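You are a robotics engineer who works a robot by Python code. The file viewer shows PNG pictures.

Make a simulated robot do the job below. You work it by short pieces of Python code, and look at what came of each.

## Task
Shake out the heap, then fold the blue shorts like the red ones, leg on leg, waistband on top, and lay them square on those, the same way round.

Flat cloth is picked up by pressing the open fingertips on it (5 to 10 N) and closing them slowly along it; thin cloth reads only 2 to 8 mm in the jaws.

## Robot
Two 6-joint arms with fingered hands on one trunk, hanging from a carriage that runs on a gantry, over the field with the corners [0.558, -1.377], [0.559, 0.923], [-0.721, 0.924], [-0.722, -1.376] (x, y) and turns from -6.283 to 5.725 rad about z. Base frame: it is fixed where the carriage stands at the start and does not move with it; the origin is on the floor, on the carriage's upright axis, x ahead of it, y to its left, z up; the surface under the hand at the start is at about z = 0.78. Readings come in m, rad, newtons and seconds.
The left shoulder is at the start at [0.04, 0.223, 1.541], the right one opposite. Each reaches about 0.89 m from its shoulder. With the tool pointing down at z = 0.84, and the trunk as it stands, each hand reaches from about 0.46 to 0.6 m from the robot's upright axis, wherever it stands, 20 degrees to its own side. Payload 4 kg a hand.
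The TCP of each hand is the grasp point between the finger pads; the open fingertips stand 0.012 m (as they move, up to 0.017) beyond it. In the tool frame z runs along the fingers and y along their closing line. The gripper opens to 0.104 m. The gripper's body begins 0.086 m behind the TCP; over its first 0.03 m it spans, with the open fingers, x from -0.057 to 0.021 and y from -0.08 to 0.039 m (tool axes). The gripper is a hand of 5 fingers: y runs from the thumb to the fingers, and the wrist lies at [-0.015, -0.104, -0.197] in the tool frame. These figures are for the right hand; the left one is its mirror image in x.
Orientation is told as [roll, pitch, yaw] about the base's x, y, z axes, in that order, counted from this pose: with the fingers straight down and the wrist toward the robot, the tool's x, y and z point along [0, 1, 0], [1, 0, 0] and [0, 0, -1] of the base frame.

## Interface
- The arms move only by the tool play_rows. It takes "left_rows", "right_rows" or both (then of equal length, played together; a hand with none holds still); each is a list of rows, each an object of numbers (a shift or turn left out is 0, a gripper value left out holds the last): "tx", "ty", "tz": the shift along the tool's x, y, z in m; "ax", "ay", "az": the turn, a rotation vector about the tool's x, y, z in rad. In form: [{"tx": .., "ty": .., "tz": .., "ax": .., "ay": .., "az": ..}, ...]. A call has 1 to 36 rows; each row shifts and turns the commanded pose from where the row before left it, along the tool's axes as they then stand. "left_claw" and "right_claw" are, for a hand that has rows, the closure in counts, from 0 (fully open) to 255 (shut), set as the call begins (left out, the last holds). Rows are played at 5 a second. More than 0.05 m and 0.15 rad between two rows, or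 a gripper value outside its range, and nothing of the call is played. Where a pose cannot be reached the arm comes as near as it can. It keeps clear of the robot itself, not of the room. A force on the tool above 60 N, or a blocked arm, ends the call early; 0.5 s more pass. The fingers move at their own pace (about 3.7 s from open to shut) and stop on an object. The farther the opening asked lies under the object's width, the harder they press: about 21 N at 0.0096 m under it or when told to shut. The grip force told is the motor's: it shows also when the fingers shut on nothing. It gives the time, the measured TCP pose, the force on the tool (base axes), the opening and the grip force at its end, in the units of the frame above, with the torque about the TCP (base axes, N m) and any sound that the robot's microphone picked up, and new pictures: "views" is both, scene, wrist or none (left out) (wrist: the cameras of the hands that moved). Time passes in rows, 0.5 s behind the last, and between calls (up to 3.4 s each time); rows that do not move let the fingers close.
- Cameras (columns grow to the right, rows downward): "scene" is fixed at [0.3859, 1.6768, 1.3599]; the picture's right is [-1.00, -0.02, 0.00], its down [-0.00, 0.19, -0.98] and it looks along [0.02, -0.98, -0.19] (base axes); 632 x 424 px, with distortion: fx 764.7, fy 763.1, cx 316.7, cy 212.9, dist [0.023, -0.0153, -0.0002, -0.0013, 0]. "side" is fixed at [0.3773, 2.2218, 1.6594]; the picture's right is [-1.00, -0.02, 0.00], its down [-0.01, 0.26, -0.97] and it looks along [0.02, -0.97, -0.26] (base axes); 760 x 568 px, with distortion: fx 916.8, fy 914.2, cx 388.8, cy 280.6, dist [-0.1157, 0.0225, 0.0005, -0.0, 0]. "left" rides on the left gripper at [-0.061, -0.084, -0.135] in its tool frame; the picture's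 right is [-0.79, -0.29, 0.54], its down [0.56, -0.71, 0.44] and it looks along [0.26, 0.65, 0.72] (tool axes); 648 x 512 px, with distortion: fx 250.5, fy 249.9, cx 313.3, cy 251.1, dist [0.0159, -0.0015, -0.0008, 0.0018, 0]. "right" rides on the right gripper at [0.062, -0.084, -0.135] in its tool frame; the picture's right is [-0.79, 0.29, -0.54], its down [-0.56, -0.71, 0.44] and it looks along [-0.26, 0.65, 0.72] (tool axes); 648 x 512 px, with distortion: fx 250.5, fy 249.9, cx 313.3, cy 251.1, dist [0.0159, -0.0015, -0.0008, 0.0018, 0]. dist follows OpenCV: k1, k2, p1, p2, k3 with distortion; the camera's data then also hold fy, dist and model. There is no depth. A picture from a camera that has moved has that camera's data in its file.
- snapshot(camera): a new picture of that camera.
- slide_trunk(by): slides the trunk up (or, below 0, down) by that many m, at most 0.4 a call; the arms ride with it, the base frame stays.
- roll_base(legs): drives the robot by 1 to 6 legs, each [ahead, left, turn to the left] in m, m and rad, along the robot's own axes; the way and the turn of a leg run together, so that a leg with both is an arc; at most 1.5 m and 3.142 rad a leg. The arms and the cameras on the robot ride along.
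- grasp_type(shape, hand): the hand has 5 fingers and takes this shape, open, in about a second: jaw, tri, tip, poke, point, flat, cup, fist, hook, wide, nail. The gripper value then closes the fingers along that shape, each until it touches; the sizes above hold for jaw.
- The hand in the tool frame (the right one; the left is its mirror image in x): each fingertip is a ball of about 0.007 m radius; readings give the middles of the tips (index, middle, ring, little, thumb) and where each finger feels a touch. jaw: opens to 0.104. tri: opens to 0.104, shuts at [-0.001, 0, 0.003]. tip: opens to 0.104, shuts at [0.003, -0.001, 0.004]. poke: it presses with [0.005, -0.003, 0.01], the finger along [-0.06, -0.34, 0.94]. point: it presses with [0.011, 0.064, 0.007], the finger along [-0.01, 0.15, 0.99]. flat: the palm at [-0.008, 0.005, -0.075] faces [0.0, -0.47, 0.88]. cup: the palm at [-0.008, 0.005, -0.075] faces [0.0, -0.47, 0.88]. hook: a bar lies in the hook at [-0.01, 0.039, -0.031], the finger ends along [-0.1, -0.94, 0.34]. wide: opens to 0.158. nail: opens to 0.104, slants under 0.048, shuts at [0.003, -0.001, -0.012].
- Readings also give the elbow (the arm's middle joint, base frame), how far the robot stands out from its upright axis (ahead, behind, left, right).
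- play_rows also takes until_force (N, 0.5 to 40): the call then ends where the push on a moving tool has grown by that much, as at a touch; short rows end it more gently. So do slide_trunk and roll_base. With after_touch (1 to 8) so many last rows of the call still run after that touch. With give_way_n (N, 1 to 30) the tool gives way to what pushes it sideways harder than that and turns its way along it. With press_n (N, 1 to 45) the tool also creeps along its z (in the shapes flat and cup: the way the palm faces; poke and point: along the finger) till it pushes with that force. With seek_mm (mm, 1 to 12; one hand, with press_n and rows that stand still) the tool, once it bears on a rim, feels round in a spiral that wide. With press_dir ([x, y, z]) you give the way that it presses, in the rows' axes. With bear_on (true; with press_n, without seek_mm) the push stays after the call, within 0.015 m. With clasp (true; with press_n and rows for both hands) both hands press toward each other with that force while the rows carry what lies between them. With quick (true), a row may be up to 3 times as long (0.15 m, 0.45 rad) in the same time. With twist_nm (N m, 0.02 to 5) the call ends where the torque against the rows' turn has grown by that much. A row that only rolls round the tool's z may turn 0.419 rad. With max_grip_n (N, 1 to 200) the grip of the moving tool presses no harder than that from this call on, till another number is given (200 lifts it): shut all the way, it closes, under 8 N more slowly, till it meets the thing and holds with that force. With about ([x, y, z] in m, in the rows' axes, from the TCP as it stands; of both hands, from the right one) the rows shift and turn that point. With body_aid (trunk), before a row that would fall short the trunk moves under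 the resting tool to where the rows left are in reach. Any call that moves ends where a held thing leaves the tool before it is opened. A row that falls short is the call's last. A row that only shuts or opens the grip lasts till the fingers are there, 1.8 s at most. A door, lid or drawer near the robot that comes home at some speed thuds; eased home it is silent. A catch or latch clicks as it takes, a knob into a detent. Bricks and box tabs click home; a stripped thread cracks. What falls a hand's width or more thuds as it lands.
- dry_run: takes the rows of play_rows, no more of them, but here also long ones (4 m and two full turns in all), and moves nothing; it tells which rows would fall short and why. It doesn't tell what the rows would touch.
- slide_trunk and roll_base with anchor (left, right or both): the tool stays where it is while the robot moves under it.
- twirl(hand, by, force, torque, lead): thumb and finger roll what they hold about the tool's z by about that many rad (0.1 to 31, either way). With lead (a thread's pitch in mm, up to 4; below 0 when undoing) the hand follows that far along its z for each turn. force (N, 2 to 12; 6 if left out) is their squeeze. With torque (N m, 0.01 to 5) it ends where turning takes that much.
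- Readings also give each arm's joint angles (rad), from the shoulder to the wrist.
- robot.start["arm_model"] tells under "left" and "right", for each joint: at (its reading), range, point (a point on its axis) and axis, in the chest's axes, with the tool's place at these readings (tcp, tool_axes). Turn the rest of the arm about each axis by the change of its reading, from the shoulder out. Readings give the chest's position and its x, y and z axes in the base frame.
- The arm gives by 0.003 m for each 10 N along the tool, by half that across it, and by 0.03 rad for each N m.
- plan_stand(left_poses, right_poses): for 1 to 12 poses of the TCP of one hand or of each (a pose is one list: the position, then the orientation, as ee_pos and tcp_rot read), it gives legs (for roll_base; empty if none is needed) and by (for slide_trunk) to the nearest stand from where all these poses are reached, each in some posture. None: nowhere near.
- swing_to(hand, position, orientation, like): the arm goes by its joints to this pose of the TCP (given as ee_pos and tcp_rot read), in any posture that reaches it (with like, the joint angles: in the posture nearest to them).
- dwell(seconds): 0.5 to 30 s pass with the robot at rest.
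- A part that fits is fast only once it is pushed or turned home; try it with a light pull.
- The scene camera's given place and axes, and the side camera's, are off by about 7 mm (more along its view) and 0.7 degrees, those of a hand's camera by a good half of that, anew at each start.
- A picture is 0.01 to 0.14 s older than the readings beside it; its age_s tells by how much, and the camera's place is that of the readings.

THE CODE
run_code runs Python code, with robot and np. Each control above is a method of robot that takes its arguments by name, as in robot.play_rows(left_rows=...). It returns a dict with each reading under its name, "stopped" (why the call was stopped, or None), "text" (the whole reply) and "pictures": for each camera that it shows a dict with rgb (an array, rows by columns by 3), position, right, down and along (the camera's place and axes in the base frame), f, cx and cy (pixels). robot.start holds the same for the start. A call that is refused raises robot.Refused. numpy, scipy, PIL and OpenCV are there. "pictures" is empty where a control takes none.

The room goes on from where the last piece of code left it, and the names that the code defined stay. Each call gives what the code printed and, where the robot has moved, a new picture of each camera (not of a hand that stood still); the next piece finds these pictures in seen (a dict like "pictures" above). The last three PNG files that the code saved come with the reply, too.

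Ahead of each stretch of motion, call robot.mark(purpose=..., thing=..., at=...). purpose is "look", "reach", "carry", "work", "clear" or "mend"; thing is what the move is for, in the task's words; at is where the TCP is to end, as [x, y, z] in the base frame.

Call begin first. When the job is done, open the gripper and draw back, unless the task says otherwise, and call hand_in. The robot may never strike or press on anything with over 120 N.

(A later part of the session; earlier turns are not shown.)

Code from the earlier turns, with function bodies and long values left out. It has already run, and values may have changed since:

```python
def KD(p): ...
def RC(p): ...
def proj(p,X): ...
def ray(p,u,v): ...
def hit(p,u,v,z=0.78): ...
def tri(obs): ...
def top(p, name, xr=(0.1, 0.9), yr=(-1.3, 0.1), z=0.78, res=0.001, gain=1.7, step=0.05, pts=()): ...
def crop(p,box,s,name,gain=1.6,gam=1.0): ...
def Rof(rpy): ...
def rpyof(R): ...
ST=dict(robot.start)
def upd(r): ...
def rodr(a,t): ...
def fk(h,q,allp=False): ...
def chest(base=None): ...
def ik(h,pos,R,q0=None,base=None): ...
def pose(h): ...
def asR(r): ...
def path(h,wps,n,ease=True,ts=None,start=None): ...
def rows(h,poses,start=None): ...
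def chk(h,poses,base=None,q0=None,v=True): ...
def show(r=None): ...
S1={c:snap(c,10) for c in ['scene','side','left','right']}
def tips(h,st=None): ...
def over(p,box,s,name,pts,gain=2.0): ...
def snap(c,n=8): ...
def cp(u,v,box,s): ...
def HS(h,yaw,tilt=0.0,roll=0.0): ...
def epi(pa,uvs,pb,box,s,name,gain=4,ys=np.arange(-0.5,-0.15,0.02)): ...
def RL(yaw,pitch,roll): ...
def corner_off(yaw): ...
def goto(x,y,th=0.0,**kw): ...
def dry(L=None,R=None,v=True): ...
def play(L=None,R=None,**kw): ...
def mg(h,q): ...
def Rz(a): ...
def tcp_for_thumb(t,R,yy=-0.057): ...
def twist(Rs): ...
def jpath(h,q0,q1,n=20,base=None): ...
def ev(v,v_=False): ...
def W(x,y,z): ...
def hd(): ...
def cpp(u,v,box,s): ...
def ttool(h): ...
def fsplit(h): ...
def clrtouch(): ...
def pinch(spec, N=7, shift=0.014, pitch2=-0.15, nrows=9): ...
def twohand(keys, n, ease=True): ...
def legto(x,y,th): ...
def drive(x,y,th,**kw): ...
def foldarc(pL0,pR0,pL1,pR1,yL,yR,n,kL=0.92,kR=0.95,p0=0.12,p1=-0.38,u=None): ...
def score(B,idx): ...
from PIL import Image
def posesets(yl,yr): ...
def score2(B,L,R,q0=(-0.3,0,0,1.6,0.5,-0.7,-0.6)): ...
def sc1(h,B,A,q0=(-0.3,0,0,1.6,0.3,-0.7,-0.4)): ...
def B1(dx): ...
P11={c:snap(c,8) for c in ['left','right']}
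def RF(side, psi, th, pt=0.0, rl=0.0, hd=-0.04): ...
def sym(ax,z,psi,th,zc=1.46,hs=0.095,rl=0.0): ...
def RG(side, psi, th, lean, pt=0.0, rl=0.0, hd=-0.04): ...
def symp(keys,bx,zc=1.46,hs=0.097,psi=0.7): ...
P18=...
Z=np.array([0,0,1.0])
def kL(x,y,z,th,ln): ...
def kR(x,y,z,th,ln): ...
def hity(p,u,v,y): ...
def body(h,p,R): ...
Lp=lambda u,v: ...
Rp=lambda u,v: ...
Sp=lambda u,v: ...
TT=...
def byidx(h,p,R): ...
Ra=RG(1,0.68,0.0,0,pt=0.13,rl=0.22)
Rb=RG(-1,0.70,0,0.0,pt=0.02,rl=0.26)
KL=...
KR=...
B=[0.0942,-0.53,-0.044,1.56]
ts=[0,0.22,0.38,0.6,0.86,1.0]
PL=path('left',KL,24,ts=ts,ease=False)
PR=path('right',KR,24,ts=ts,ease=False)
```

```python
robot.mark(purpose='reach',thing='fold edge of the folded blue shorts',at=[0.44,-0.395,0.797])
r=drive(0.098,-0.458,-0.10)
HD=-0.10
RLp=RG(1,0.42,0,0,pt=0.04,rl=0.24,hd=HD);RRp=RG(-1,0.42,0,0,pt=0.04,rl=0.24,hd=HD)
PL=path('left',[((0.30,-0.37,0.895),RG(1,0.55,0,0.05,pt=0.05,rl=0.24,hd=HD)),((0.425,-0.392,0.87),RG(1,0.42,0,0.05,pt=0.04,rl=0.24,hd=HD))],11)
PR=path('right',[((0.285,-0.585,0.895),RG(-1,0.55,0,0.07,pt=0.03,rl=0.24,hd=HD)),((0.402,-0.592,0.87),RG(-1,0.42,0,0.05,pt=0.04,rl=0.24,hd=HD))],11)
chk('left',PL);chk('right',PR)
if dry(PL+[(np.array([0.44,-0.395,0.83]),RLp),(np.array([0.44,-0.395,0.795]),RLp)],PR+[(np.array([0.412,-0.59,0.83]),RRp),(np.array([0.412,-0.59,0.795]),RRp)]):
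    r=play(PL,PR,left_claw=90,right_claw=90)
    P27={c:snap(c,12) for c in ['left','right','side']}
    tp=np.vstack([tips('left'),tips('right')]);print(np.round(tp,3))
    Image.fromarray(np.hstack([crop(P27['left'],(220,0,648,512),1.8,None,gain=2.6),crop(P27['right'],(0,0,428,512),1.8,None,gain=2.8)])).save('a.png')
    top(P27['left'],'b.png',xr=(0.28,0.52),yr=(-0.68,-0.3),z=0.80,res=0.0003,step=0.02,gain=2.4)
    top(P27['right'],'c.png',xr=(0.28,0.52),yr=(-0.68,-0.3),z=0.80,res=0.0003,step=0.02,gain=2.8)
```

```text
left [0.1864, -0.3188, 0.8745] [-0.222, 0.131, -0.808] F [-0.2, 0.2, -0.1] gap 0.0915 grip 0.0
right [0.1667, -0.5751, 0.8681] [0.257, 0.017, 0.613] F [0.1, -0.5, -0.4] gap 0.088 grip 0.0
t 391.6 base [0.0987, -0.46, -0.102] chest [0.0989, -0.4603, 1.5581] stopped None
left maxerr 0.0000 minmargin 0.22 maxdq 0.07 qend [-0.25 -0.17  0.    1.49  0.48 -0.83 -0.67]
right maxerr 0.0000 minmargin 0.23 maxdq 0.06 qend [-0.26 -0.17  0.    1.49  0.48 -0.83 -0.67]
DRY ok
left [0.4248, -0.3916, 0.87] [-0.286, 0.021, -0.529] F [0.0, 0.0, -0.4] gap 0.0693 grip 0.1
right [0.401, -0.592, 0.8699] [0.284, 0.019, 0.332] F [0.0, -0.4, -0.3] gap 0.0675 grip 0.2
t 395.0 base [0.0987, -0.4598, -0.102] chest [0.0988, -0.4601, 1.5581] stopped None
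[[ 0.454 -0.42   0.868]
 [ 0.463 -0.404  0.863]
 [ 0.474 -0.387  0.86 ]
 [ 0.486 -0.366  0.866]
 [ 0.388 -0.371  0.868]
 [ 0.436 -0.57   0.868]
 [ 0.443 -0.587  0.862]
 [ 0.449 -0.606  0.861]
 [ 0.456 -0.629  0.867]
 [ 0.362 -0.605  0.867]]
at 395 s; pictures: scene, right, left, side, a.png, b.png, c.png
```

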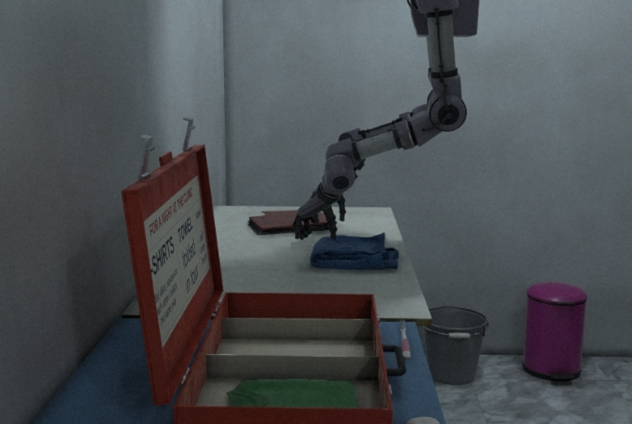

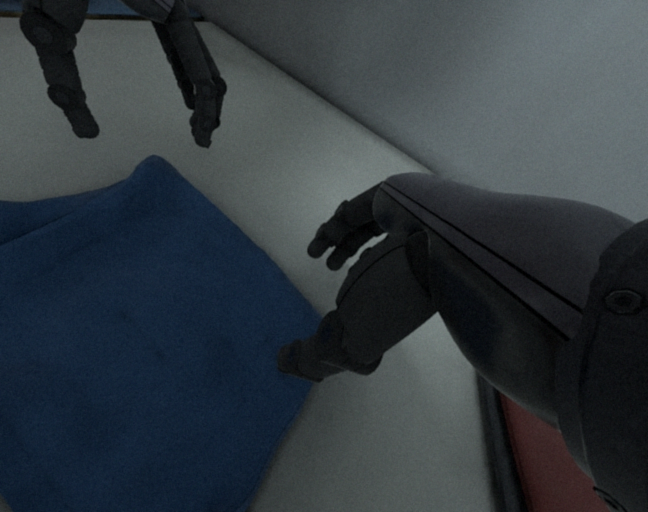

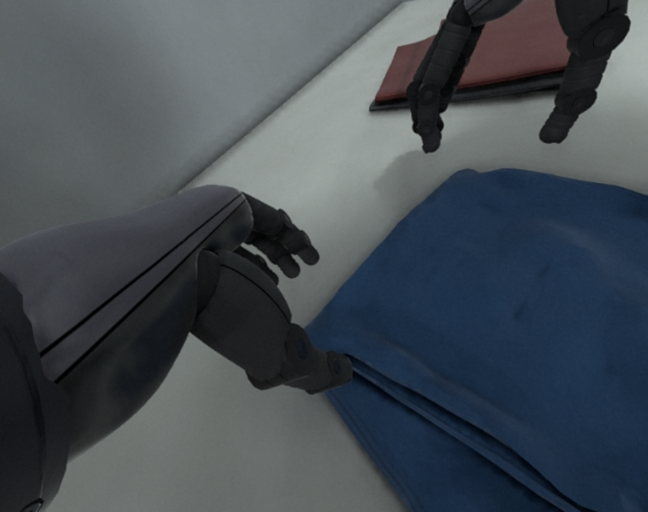

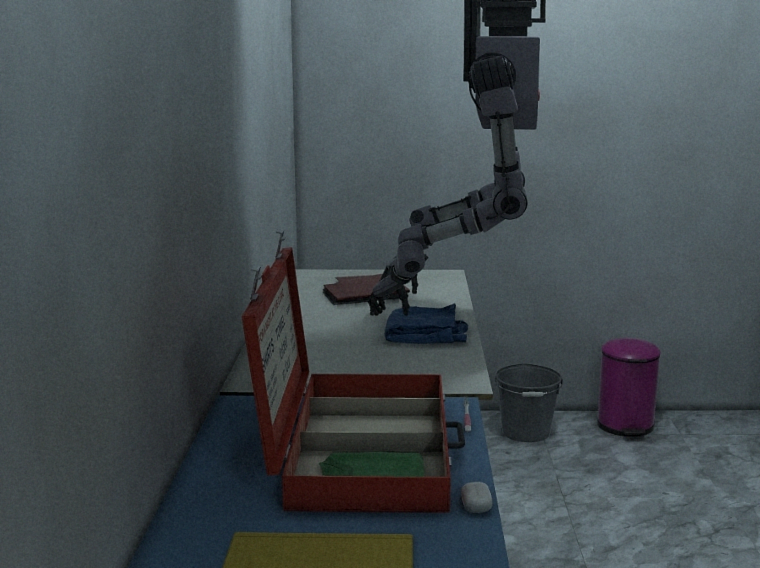

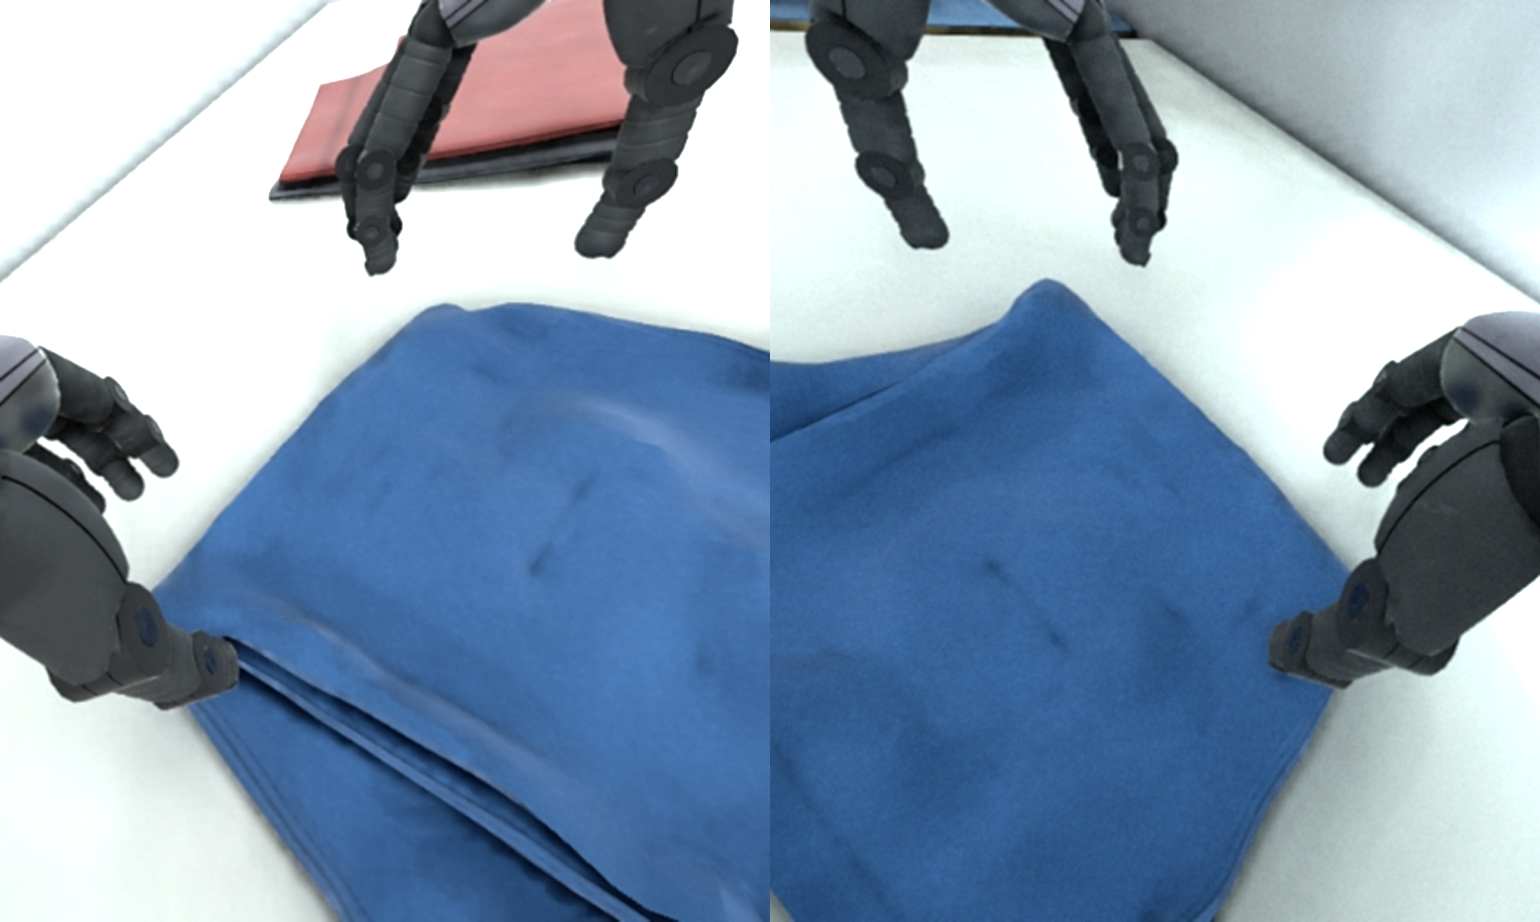

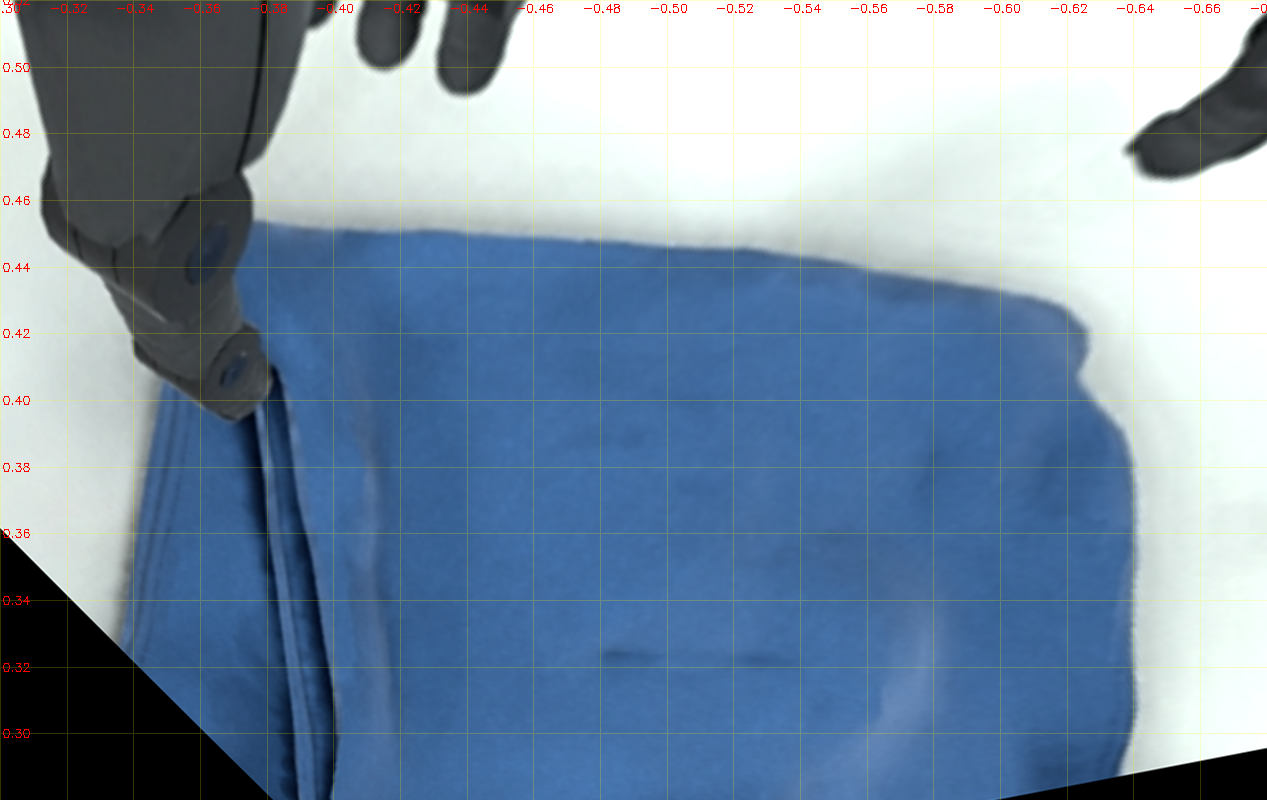

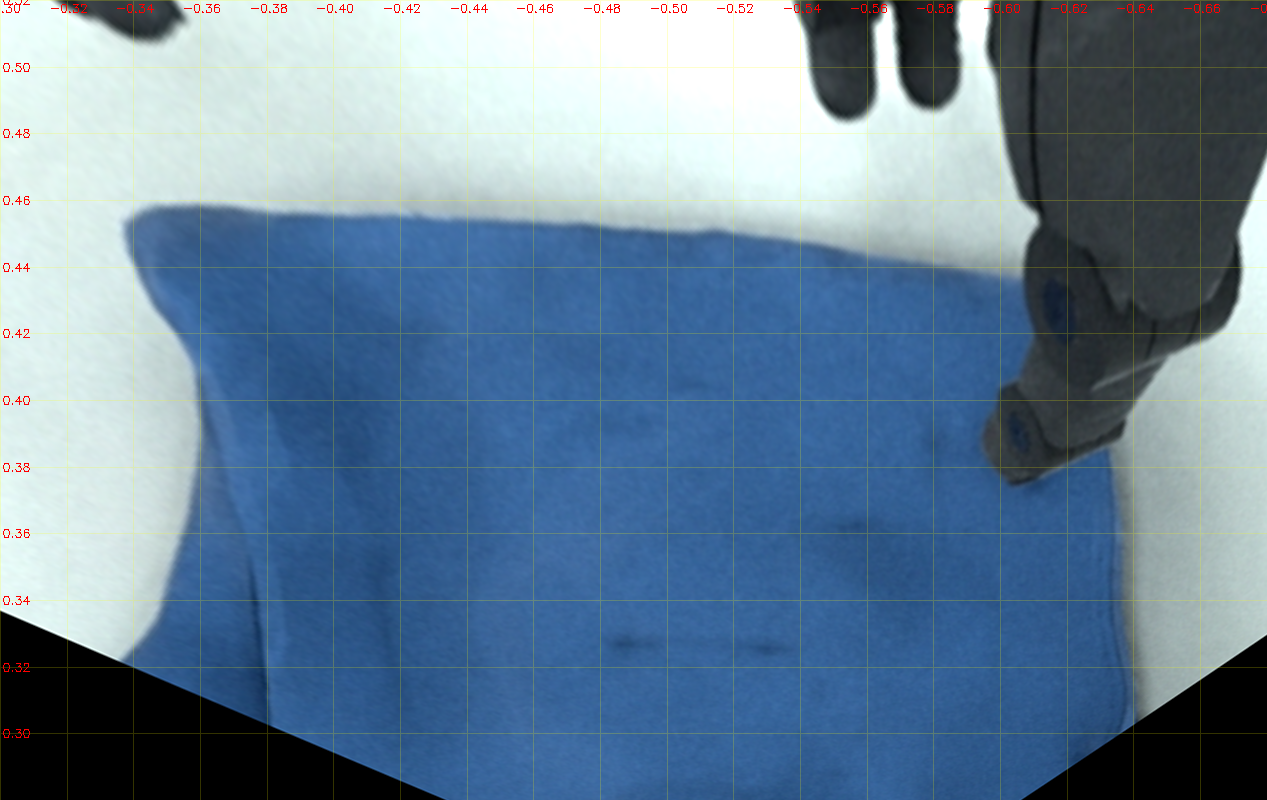

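```python
RLp=RG(1,0.46,0,0,pt=0.06,rl=0.26,hd=HD);RRp=RG(-1,0.44,0,0,pt=0.06,rl=0.25,hd=HD)
TH=np.array([0,-0.0415,0.003])
pl=np.array([0.407,-0.390,0.797])-RLp@TH;pr=np.array([0.387,-0.598,0.797])-RRp@TH
print(pl,pr)
PL=path('left',[(pl+Z*0.035,RLp),(pl+Z*0.008,RLp)],7);PR=path('right',[(pr+Z*0.035,RRp),(pr+Z*0.008,RRp)],7)
chk('left',PL);chk('right',PR)
if dry(PL+[(pl-Z*0.004,RLp)],PR+[(pr-Z*0.004,RRp)]):
    clrtouch();r=play(PL,PR);fsplit('left');fsplit('right')
    a=path('left',[(pl+Z*0.003,RLp)],2);b=path('right',[(pr+Z*0.003,RRp)],2)
    clrtouch();r=play(a+[a[-1]]*5,b+[b[-1]]*5,press_n=7);fsplit('left');fsplit('right')
    P28={c:snap(c,12) for c in ['left','right','side']}
    Image.fromarray(np.hstack([crop(P28['left'],(220,0,648,512),1.8,None,gain=2.6),crop(P28['right'],(0,0,428,512),1.8,None,gain=2.8)])).save('a.png')
    crop(P28['side'],(350,260,510,365),7,'b.png',gain=1.9)
```

```text
[ 0.442 -0.412  0.797] [ 0.426 -0.584  0.797]
left maxerr 0.0000 minmargin 0.21 maxdq 0.07 qend [-0.05 -0.17  0.    1.07  0.51 -0.65 -0.78]
right maxerr 0.0000 minmargin 0.22 maxdq 0.07 qend [-0.06 -0.16  0.    1.08  0.5  -0.64 -0.76]
DRY ok
left [0.4424, -0.412, 0.8055] [-0.26, 0.052, -0.578] F [-0.2, -0.1, 0.0] gap 0.0693 grip 0.1
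right [0.4263, -0.585, 0.8054] [0.25, 0.059, 0.354] F [0.1, -0.4, -0.2] gap 0.0675 grip 0.1
t 396.8 base [0.0987, -0.4598, -0.102] chest [0.0989, -0.4601, 1.5581] stopped None
left F [-0.2 -0.1  0. ] T [-0.02 -0.03  0.03] Ttool [-0.043 -0.002 -0.02 ] touch None tips [[0.4704, -0.4417, 0.8019], [0.4809, -0.4271, 0.7968], [0.492, -0.4098, 0.7952], [0.5048, -0.3891, 0.8015], [0.4067, -0.3893, 0.8046]]
right F [ 0.1 -0.4 -0.2] T [0.07 0.   0.03] Ttool [-0.015  0.064 -0.039] touch None tips [[0.4605, -0.5624, 0.8012], [0.4675, -0.5793, 0.7961], [0.4744, -0.5986, 0.7957], [0.4824, -0.6206, 0.8022], [0.3872, -0.5985, 0.8045]]
left [0.4426, -0.4137, 0.7982] [-0.26, 0.056, -0.578] F [-1.8, -0.2, 6.9] gap 0.0688 grip 0.1
right [0.4271, -0.5833, 0.7973] [0.244, 0.051, 0.354] F [-1.7, 0.0, 7.9] gap 0.0668 grip 0.1
t 398.6 base [0.0987, -0.4598, -0.102] chest [0.099, -0.4602, 1.558] stopped None
left F [-1.8 -0.2  6.9] T [ 0.   -0.21  0.01] Ttool [-0.174  0.114  0.029] touch [None, None, [0.0324, 0.0416, 0.0084], None, None] tips [[0.4705, -0.4434, 0.7944], [0.4811, -0.4288, 0.7893], [0.4921, -0.4119, 0.7888], [0.505, -0.3908, 0.794], [0.4078, -0.392, 0.797]]
right F [-1.7  0.   7.9] T [-0.07 -0.28  0.01] Ttool [-0.231 -0.163 -0.059] touch [None, None, [-0.0326, 0.0413, 0.0082], None, None] tips [[0.4613, -0.5607, 0.7934], [0.4684, -0.5776, 0.7883], [0.4742, -0.5959, 0.7887], [0.4832, -0.6189, 0.7948], [0.3881, -0.5969, 0.7961]]
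at 399 s; pictures: scene, right, left, side, a.png, b.png
```

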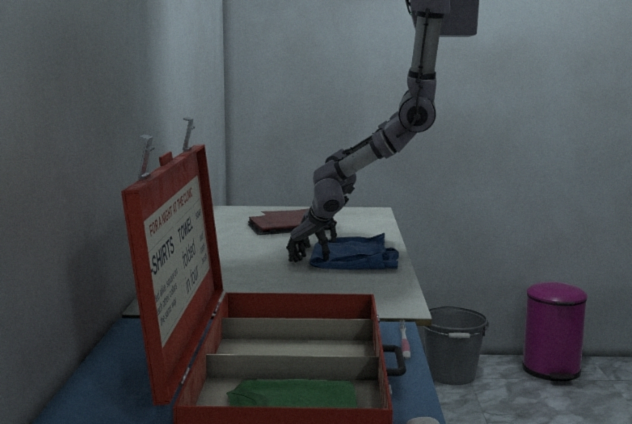

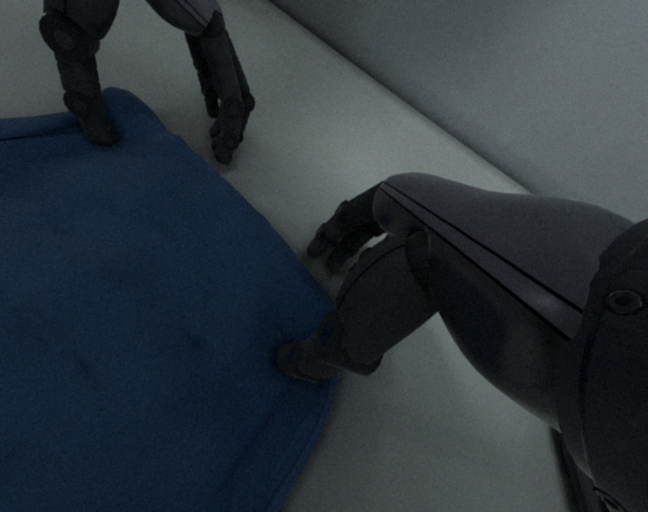

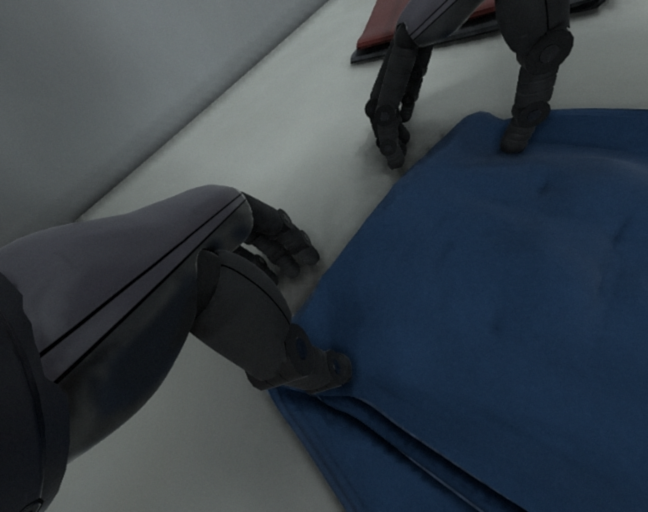

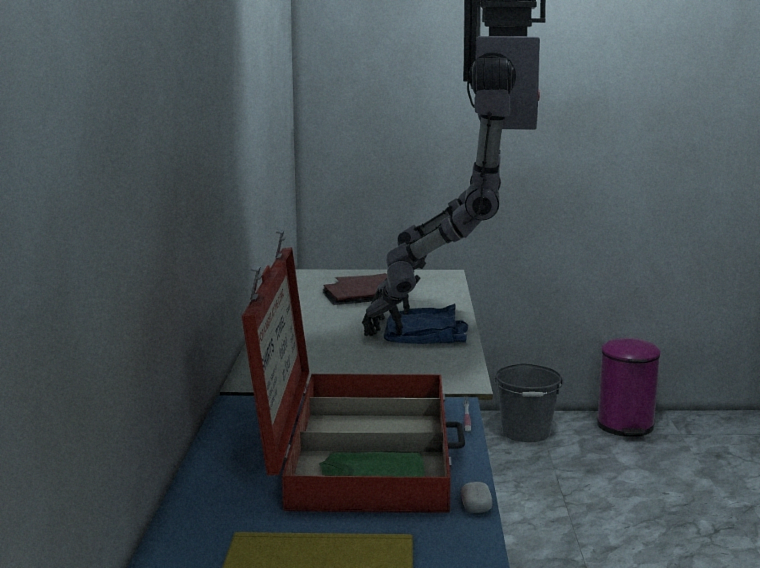

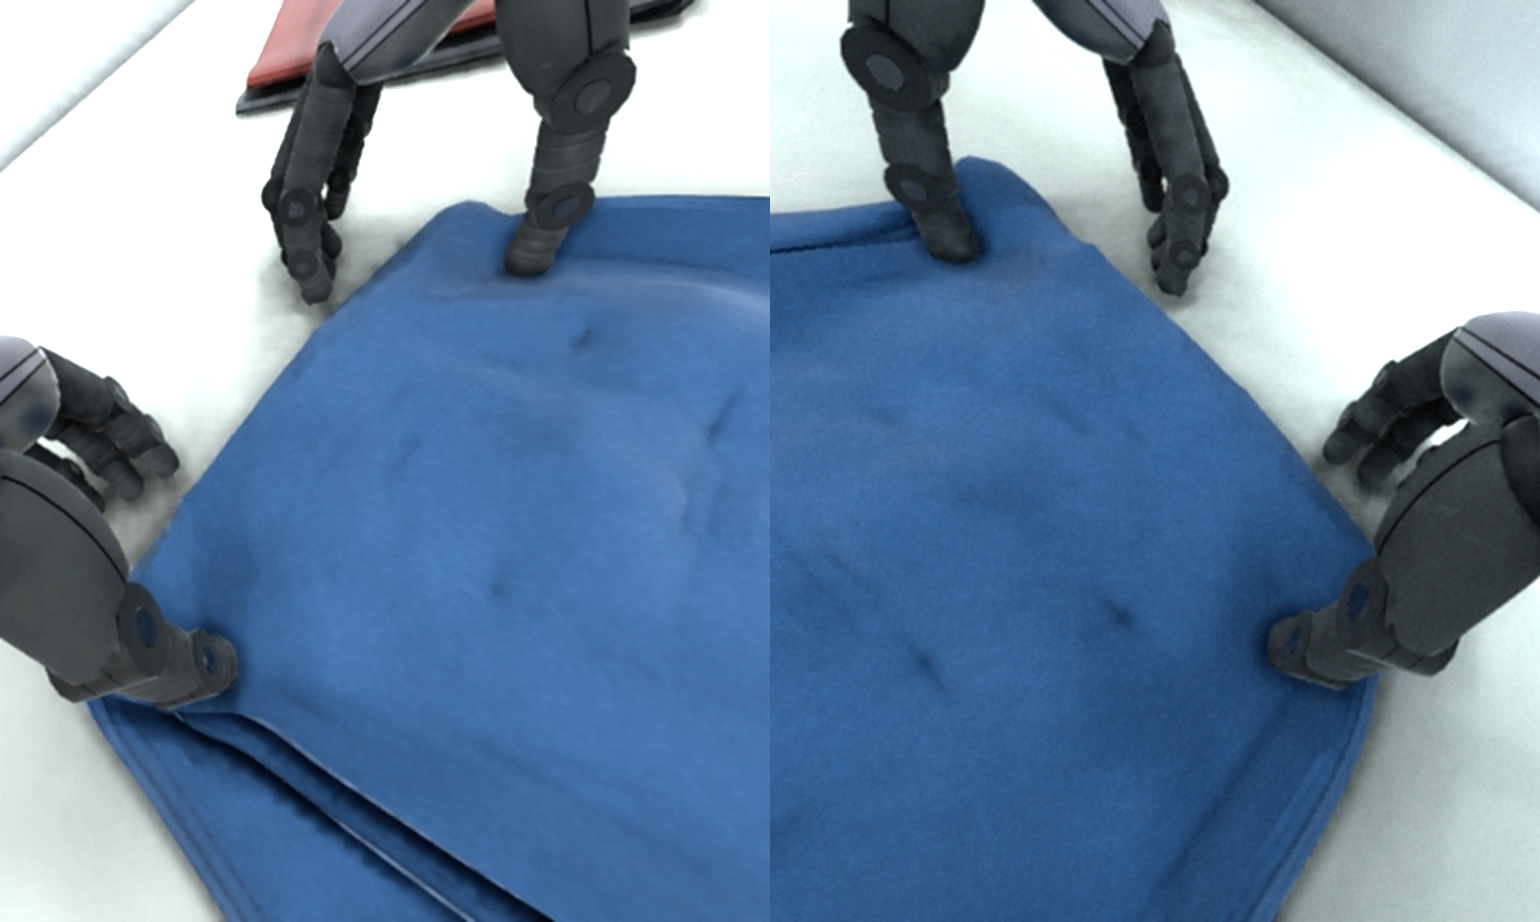

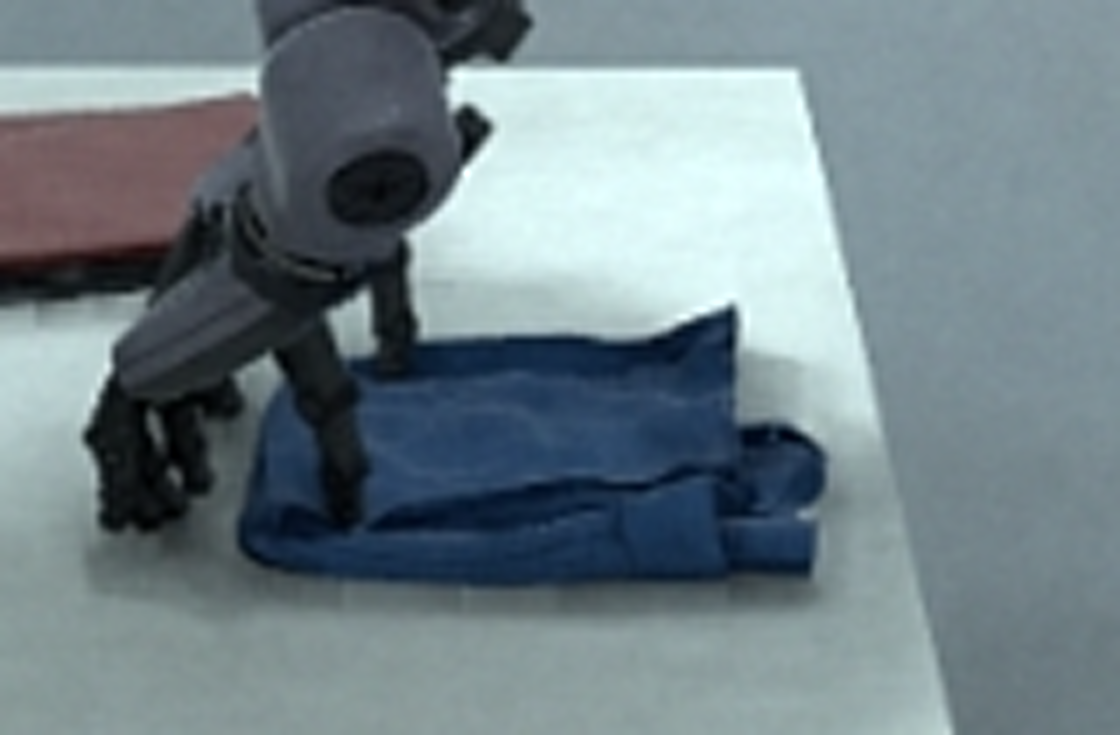

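```python
p1,R1=pose('left');p2,R2=pose('right')
dl=np.array([np.cos(HD-0.46),np.sin(HD-0.46),0]);dr=np.array([np.cos(HD+0.44),np.sin(HD+0.44),0])
a=path('left',[(p1-dl*0.007,RG(1,0.46,0,0,pt=0.02,rl=0.25,hd=HD)),(p1-dl*0.027-Z*0.001,RG(1,0.46,0,0,pt=0.0,rl=0.21,hd=HD))],12,ease=False,ts=[0,0.3,1])
b=path('right',[(p2-dr*0.007,RG(-1,0.44,0,0,pt=0.02,rl=0.24,hd=HD)),(p2-dr*0.027-Z*0.001,RG(-1,0.44,0,0,pt=0.0,rl=0.21,hd=HD))],12,ease=False,ts=[0,0.3,1])
chk('left',a);chk('right',b)
clrtouch();r=play(a+[a[-1]]*4,b+[b[-1]]*4,press_n=6,left_claw=255,right_claw=255);fsplit('left');fsplit('right')
P29={c:snap(c,12) for c in ['left','right','side']}
Image.fromarray(np.hstack([crop(P29['left'],(220,0,648,512),1.8,None,gain=2.6),crop(P29['right'],(0,0,428,512),1.8,None,gain=2.8)])).save('a.png')
crop(P29['side'],(350,260,510,365),7,'b.png',gain=1.9)
```

```text
left maxerr 0.0000 minmargin 0.23 maxdq 0.02 qend [-0.14 -0.16  0.    1.12  0.59 -0.57 -0.89]
right maxerr 0.0000 minmargin 0.24 maxdq 0.02 qend [-0.14 -0.15  0.    1.13  0.6  -0.56 -0.87]
left [0.422, -0.4013, 0.7994] [-0.213, 0.003, -0.555] F [0.9, -4.4, 7.9] gap 0.002 grip 21.2
right [0.4035, -0.5902, 0.7971] [0.222, 0.002, 0.337] F [1.8, 3.1, 7.5] gap 0.0013 grip 20.6
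t 402.4 base [0.0987, -0.4598, -0.102] chest [0.0996, -0.4603, 1.5581] stopped None
left F [ 0.9 -4.4  7.9] T [-0.03 -0.03  0.04] Ttool [-0.049 -0.01  -0.03 ] touch None tips [[0.4243, -0.4102, 0.7965], [0.429, -0.396, 0.7921], [0.4367, -0.3801, 0.7936], [0.446, -0.3645, 0.8033], [0.4095, -0.3958, 0.7966]]
right F [1.8 3.1 7.5] T [0.13 0.04 0.05] Ttool [ 0.006  0.136 -0.05 ] touch None tips [[0.4079, -0.5814, 0.7934], [0.4117, -0.5965, 0.7899], [0.4132, -0.6131, 0.7906], [0.4201, -0.632, 0.8009], [0.3904, -0.5927, 0.7959]]
at 402 s; pictures: scene, right, left, side, a.png, b.png
```

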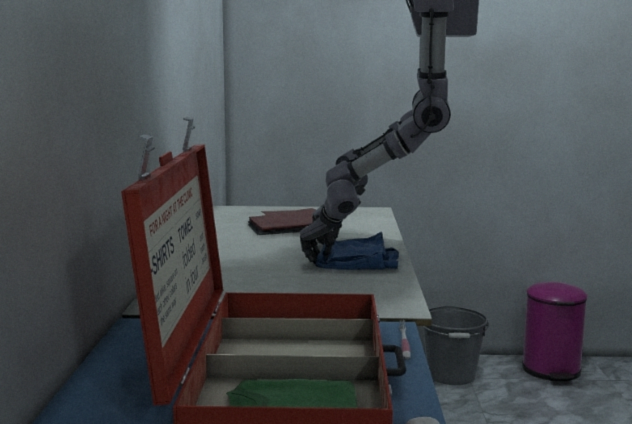

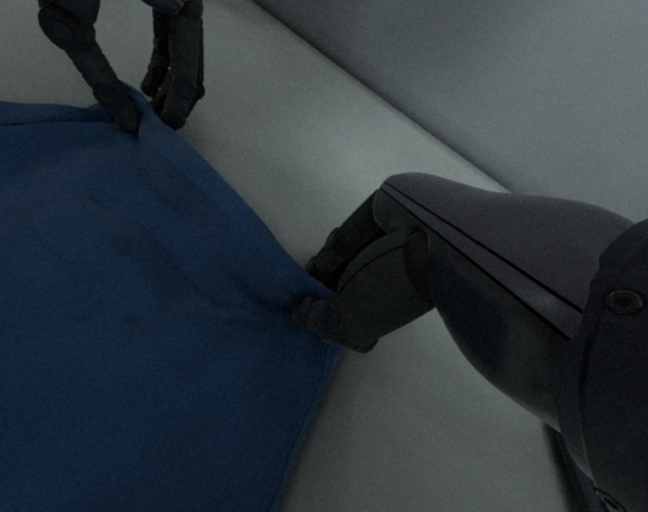

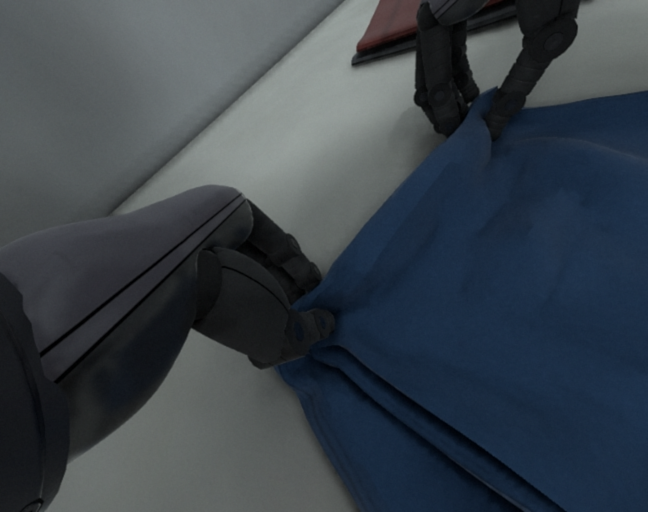

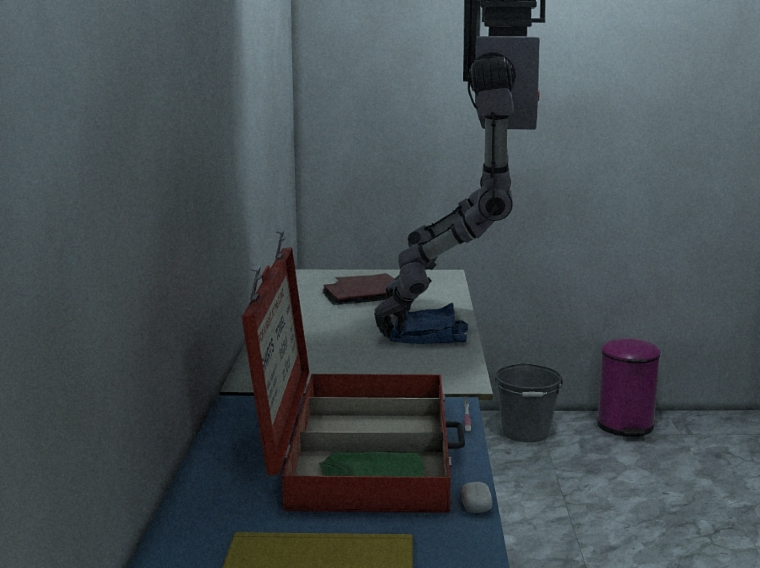

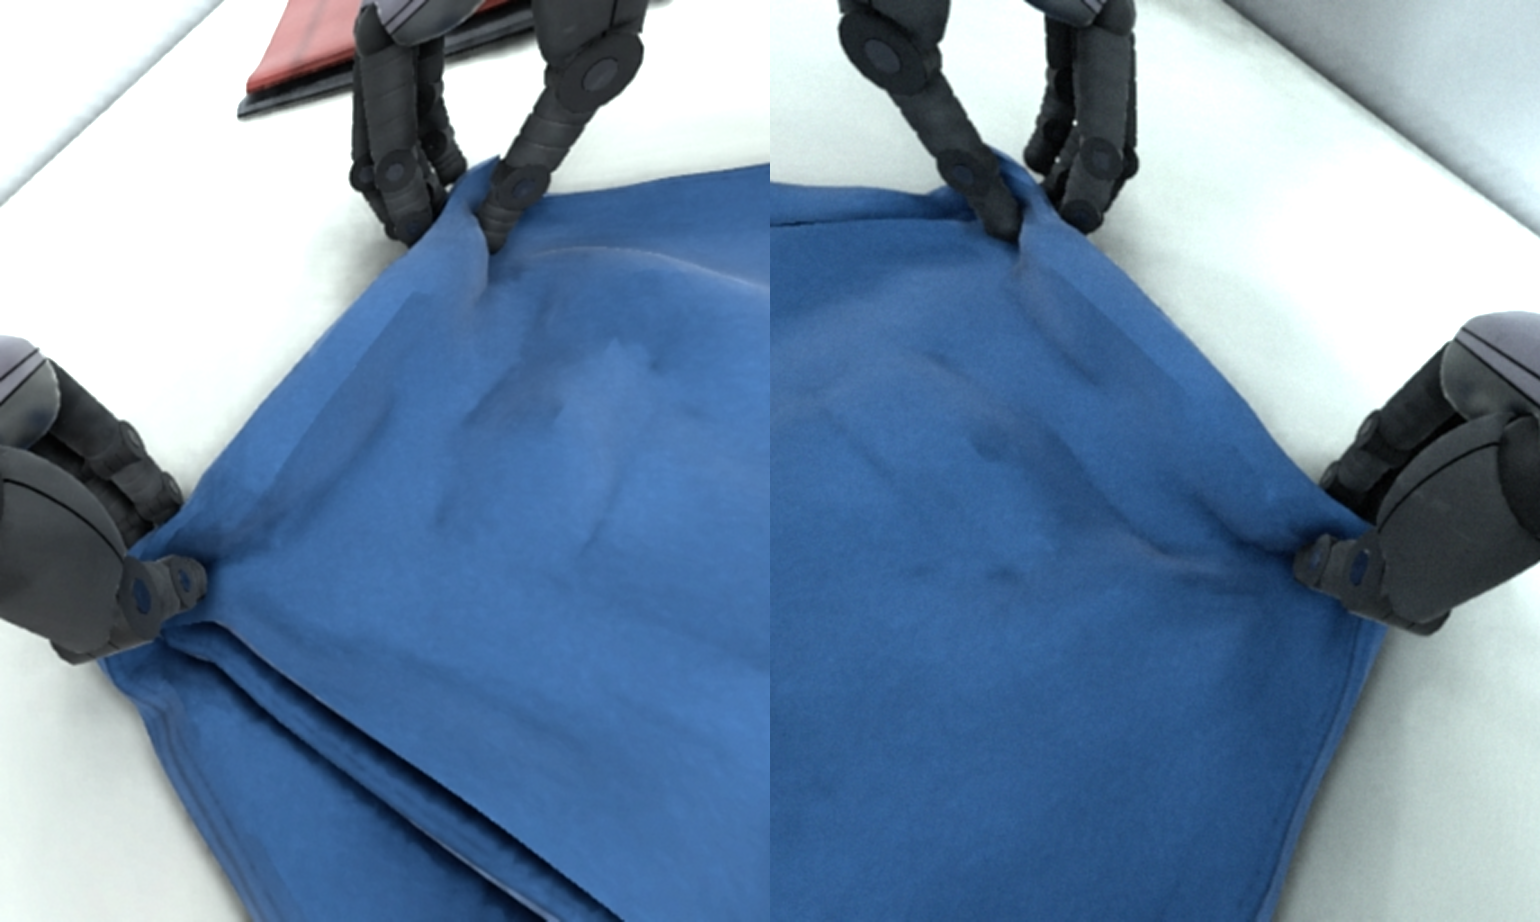

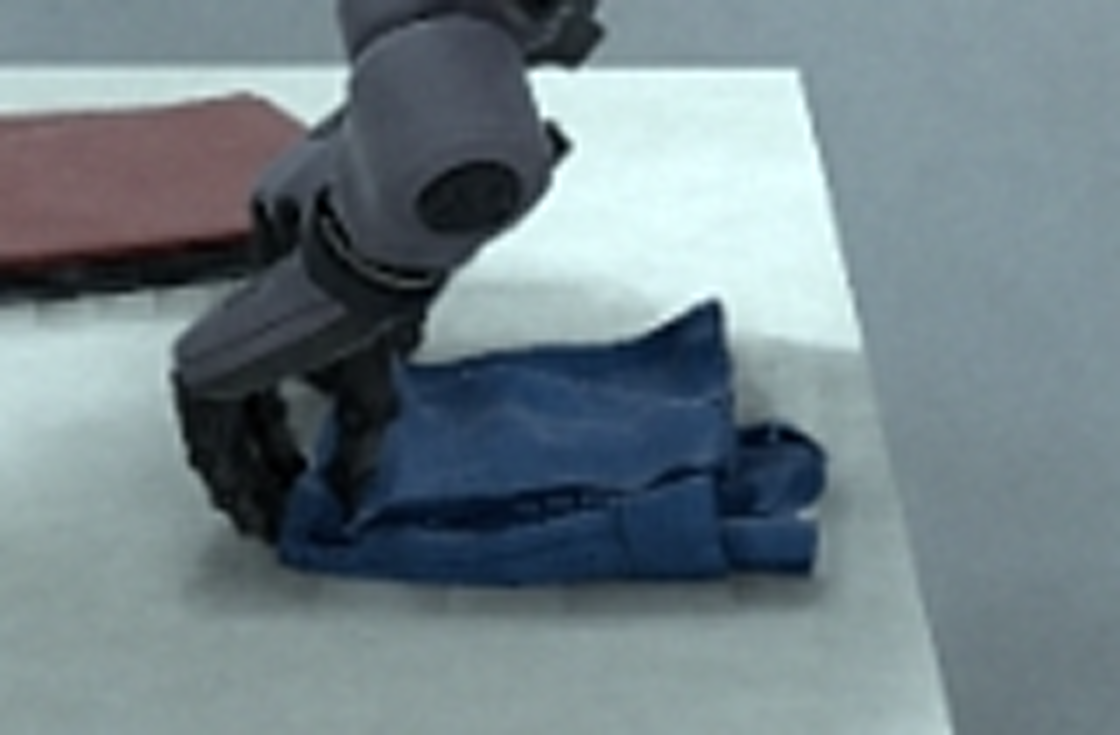

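```python
def need(ax,z,th,zc=1.558,hs=0.094,psi=0.45):
    for ln in np.arange(0,0.6,0.025):
        q,e,m=ik('left',np.array([ax,hs,z]),RG(1,psi,th,ln,pt=0.0,rl=0.21,hd=0),q0=(-0.3,0,0,1.6,0.8,-0.7,-0.9),base=[0,0,0,zc])
        if e<1e-3 and mg('left',q)>0.025: return round(ln,3)
for z in (0.85,0.92,1.0,1.075):
    print(z,[(ax,need(ax,z,-0.1),need(ax,z,-0.35)) for ax in (0.25,0.32,0.4,0.48,0.55)])
# red stack from the stored views
for nm,p in (('S1',S1['right']),('P11L',P11['left']),('P18L',P18['left'])):
    print(nm,np.round(p['position'],3))
crop(P11['left'],(320,35,510,205),5,'a.png',gain=2.2)
crop(P11['right'],(180,160,360,380),4.5,'b.png',gain=2.6)
```

```text
0.85 [(0.25, np.float64(0.075), np.float64(0.0)), (0.32, np.float64(0.05), np.float64(0.0)), (0.4, np.float64(0.025), np.float64(0.0)), (0.48, np.float64(0.0), np.float64(0.0)), (0.55, None, None)]
0.92 [(0.25, np.float64(0.15), np.float64(0.075)), (0.32, np.float64(0.15), np.float64(0.075)), (0.4, np.float64(0.1), np.float64(0.075)), (0.48, np.float64(0.05), np.float64(0.025)), (0.55, np.float64(0.0), np.float64(0.0))]
1.0 [(0.25, np.float64(0.225), np.float64(0.175)), (0.32, np.float64(0.225), np.float64(0.175)), (0.4, np.float64(0.2), np.float64(0.15)), (0.48, np.float64(0.15), np.float64(0.125)), (0.55, np.float64(0.0), np.float64(0.075))]
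1.075 [(0.25, np.float64(0.3), np.float64(0.25)), (0.32, np.float64(0.3), np.float64(0.25)), (0.4, np.float64(0.25), np.float64(0.225)), (0.48, np.float64(0.2), np.float64(0.2)), (0.55, np.float64(0.075), np.float64(0.15))]
S1 [ 0.327 -0.958  1.202]
P11L [ 0.234 -0.534  1.121]
P18L [ 0.387 -0.373  1.048]
at 402 s; pictures: a.png, b.png
```

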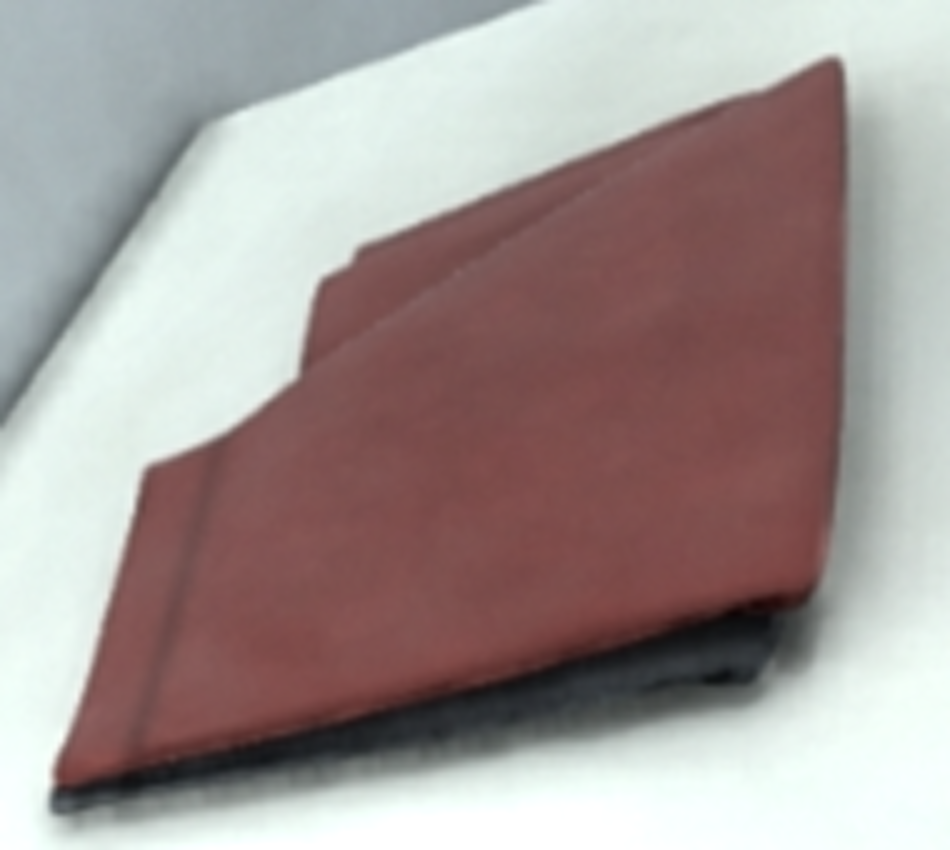

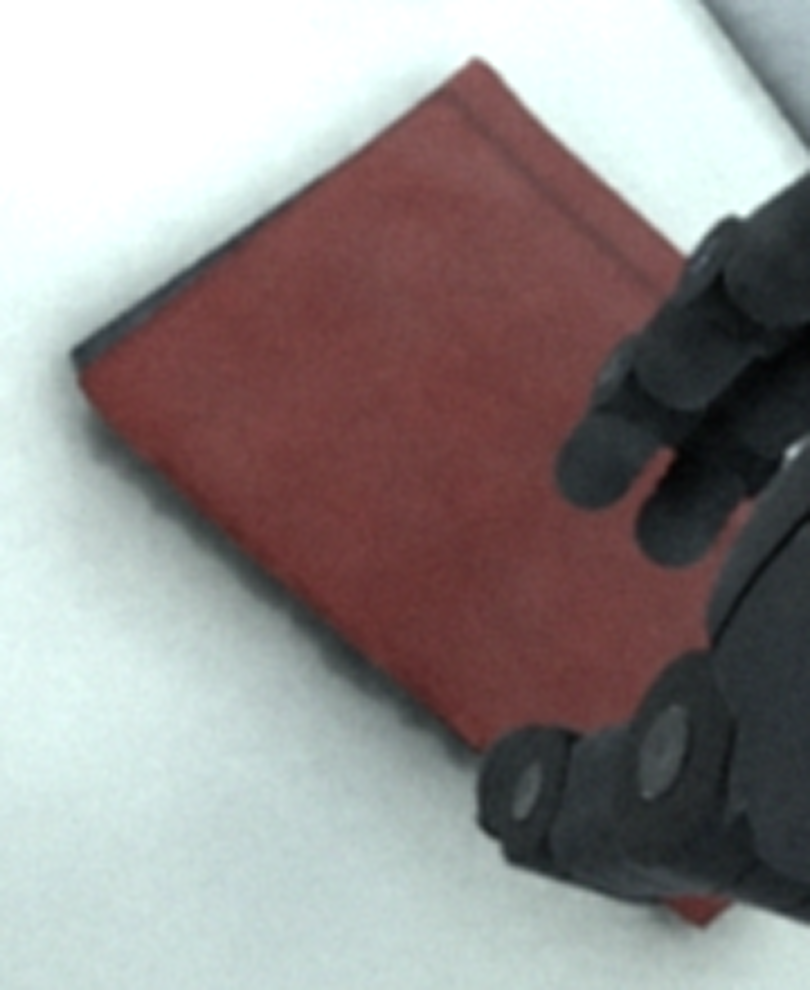

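```python
robot.mark(purpose='carry',thing='folded blue shorts onto the red ones',at=[0.41,-0.86,0.845])
def rel(ax,ay,z,B=None):
    bx,by,bt=ST['robot x, y, heading'] if B is None else B
    return np.array([bx+ax*np.cos(bt)-ay*np.sin(bt),by+ax*np.sin(bt)+ay*np.cos(bt),z])
def unrel(p):
    bx,by,bt=ST['robot x, y, heading'];d=np.array(p[:2])-[bx,by]
    return np.array([d[0]*np.cos(bt)+d[1]*np.sin(bt),-d[0]*np.sin(bt)+d[1]*np.cos(bt),p[2]])
print(unrel(pose('left')[0]),unrel(pose('right')[0]))
def KK(s,ax,z,th,ln,hs=0.094,off=-0.004,B=None,psi=0.45):
    hd=(ST['robot x, y, heading'] if B is None else B)[2]
    return (rel(ax,off+s*hs,z,B),RG(s,psi,th,ln,pt=0.0,rl=0.21,hd=hd))
PL=path('left',[KK(1,0.315,0.83,-0.02,0.05,hs=0.093),KK(1,0.31,0.905,-0.1,0.16,hs=0.093)],9)
PR=path('right',[KK(-1,0.315,0.83,-0.02,0.04,hs=0.093),KK(-1,0.31,0.905,-0.1,0.14,hs=0.093)],9)
chk('left',PL);chk('right',PR)
if dry(PL,PR):
    r=play(PL,PR)
    P30={c:snap(c,12) for c in ['left','right','side']}
    Image.fromarray(np.hstack([crop(P30['left'],(220,0,648,512),1.8,None,gain=2.6),crop(P30['right'],(0,0,428,512),1.8,None,gain=2.8)])).save('a.png')
    crop(P30['side'],(350,250,510,365),7,'b.png',gain=1.9)
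```

```text
[0.316 0.091 0.799] [ 0.316 -0.099  0.797]
left maxerr 0.0000 minmargin 0.24 maxdq 0.07 qend [-0.36 -0.15  0.    1.65  0.7  -0.81 -0.83]
right maxerr 0.0000 minmargin 0.25 maxdq 0.08 qend [-0.37 -0.14  0.    1.66  0.68 -0.8  -0.82]
DRY ok
left [0.4123, -0.4013, 0.9018] [-0.309, -0.155, -0.557] F [-0.4, -1.3, -1.4] gap 0.0 grip 20.5
right [0.3945, -0.5886, 0.9028] [0.288, -0.148, 0.352] F [0.2, 1.2, -0.7] gap 0.0 grip 20.6
t 404.7 base [0.0987, -0.4598, -0.102] chest [0.0989, -0.4602, 1.558] stopped None
at 405 s; pictures: scene, right, left, side, a.png, b.png
```

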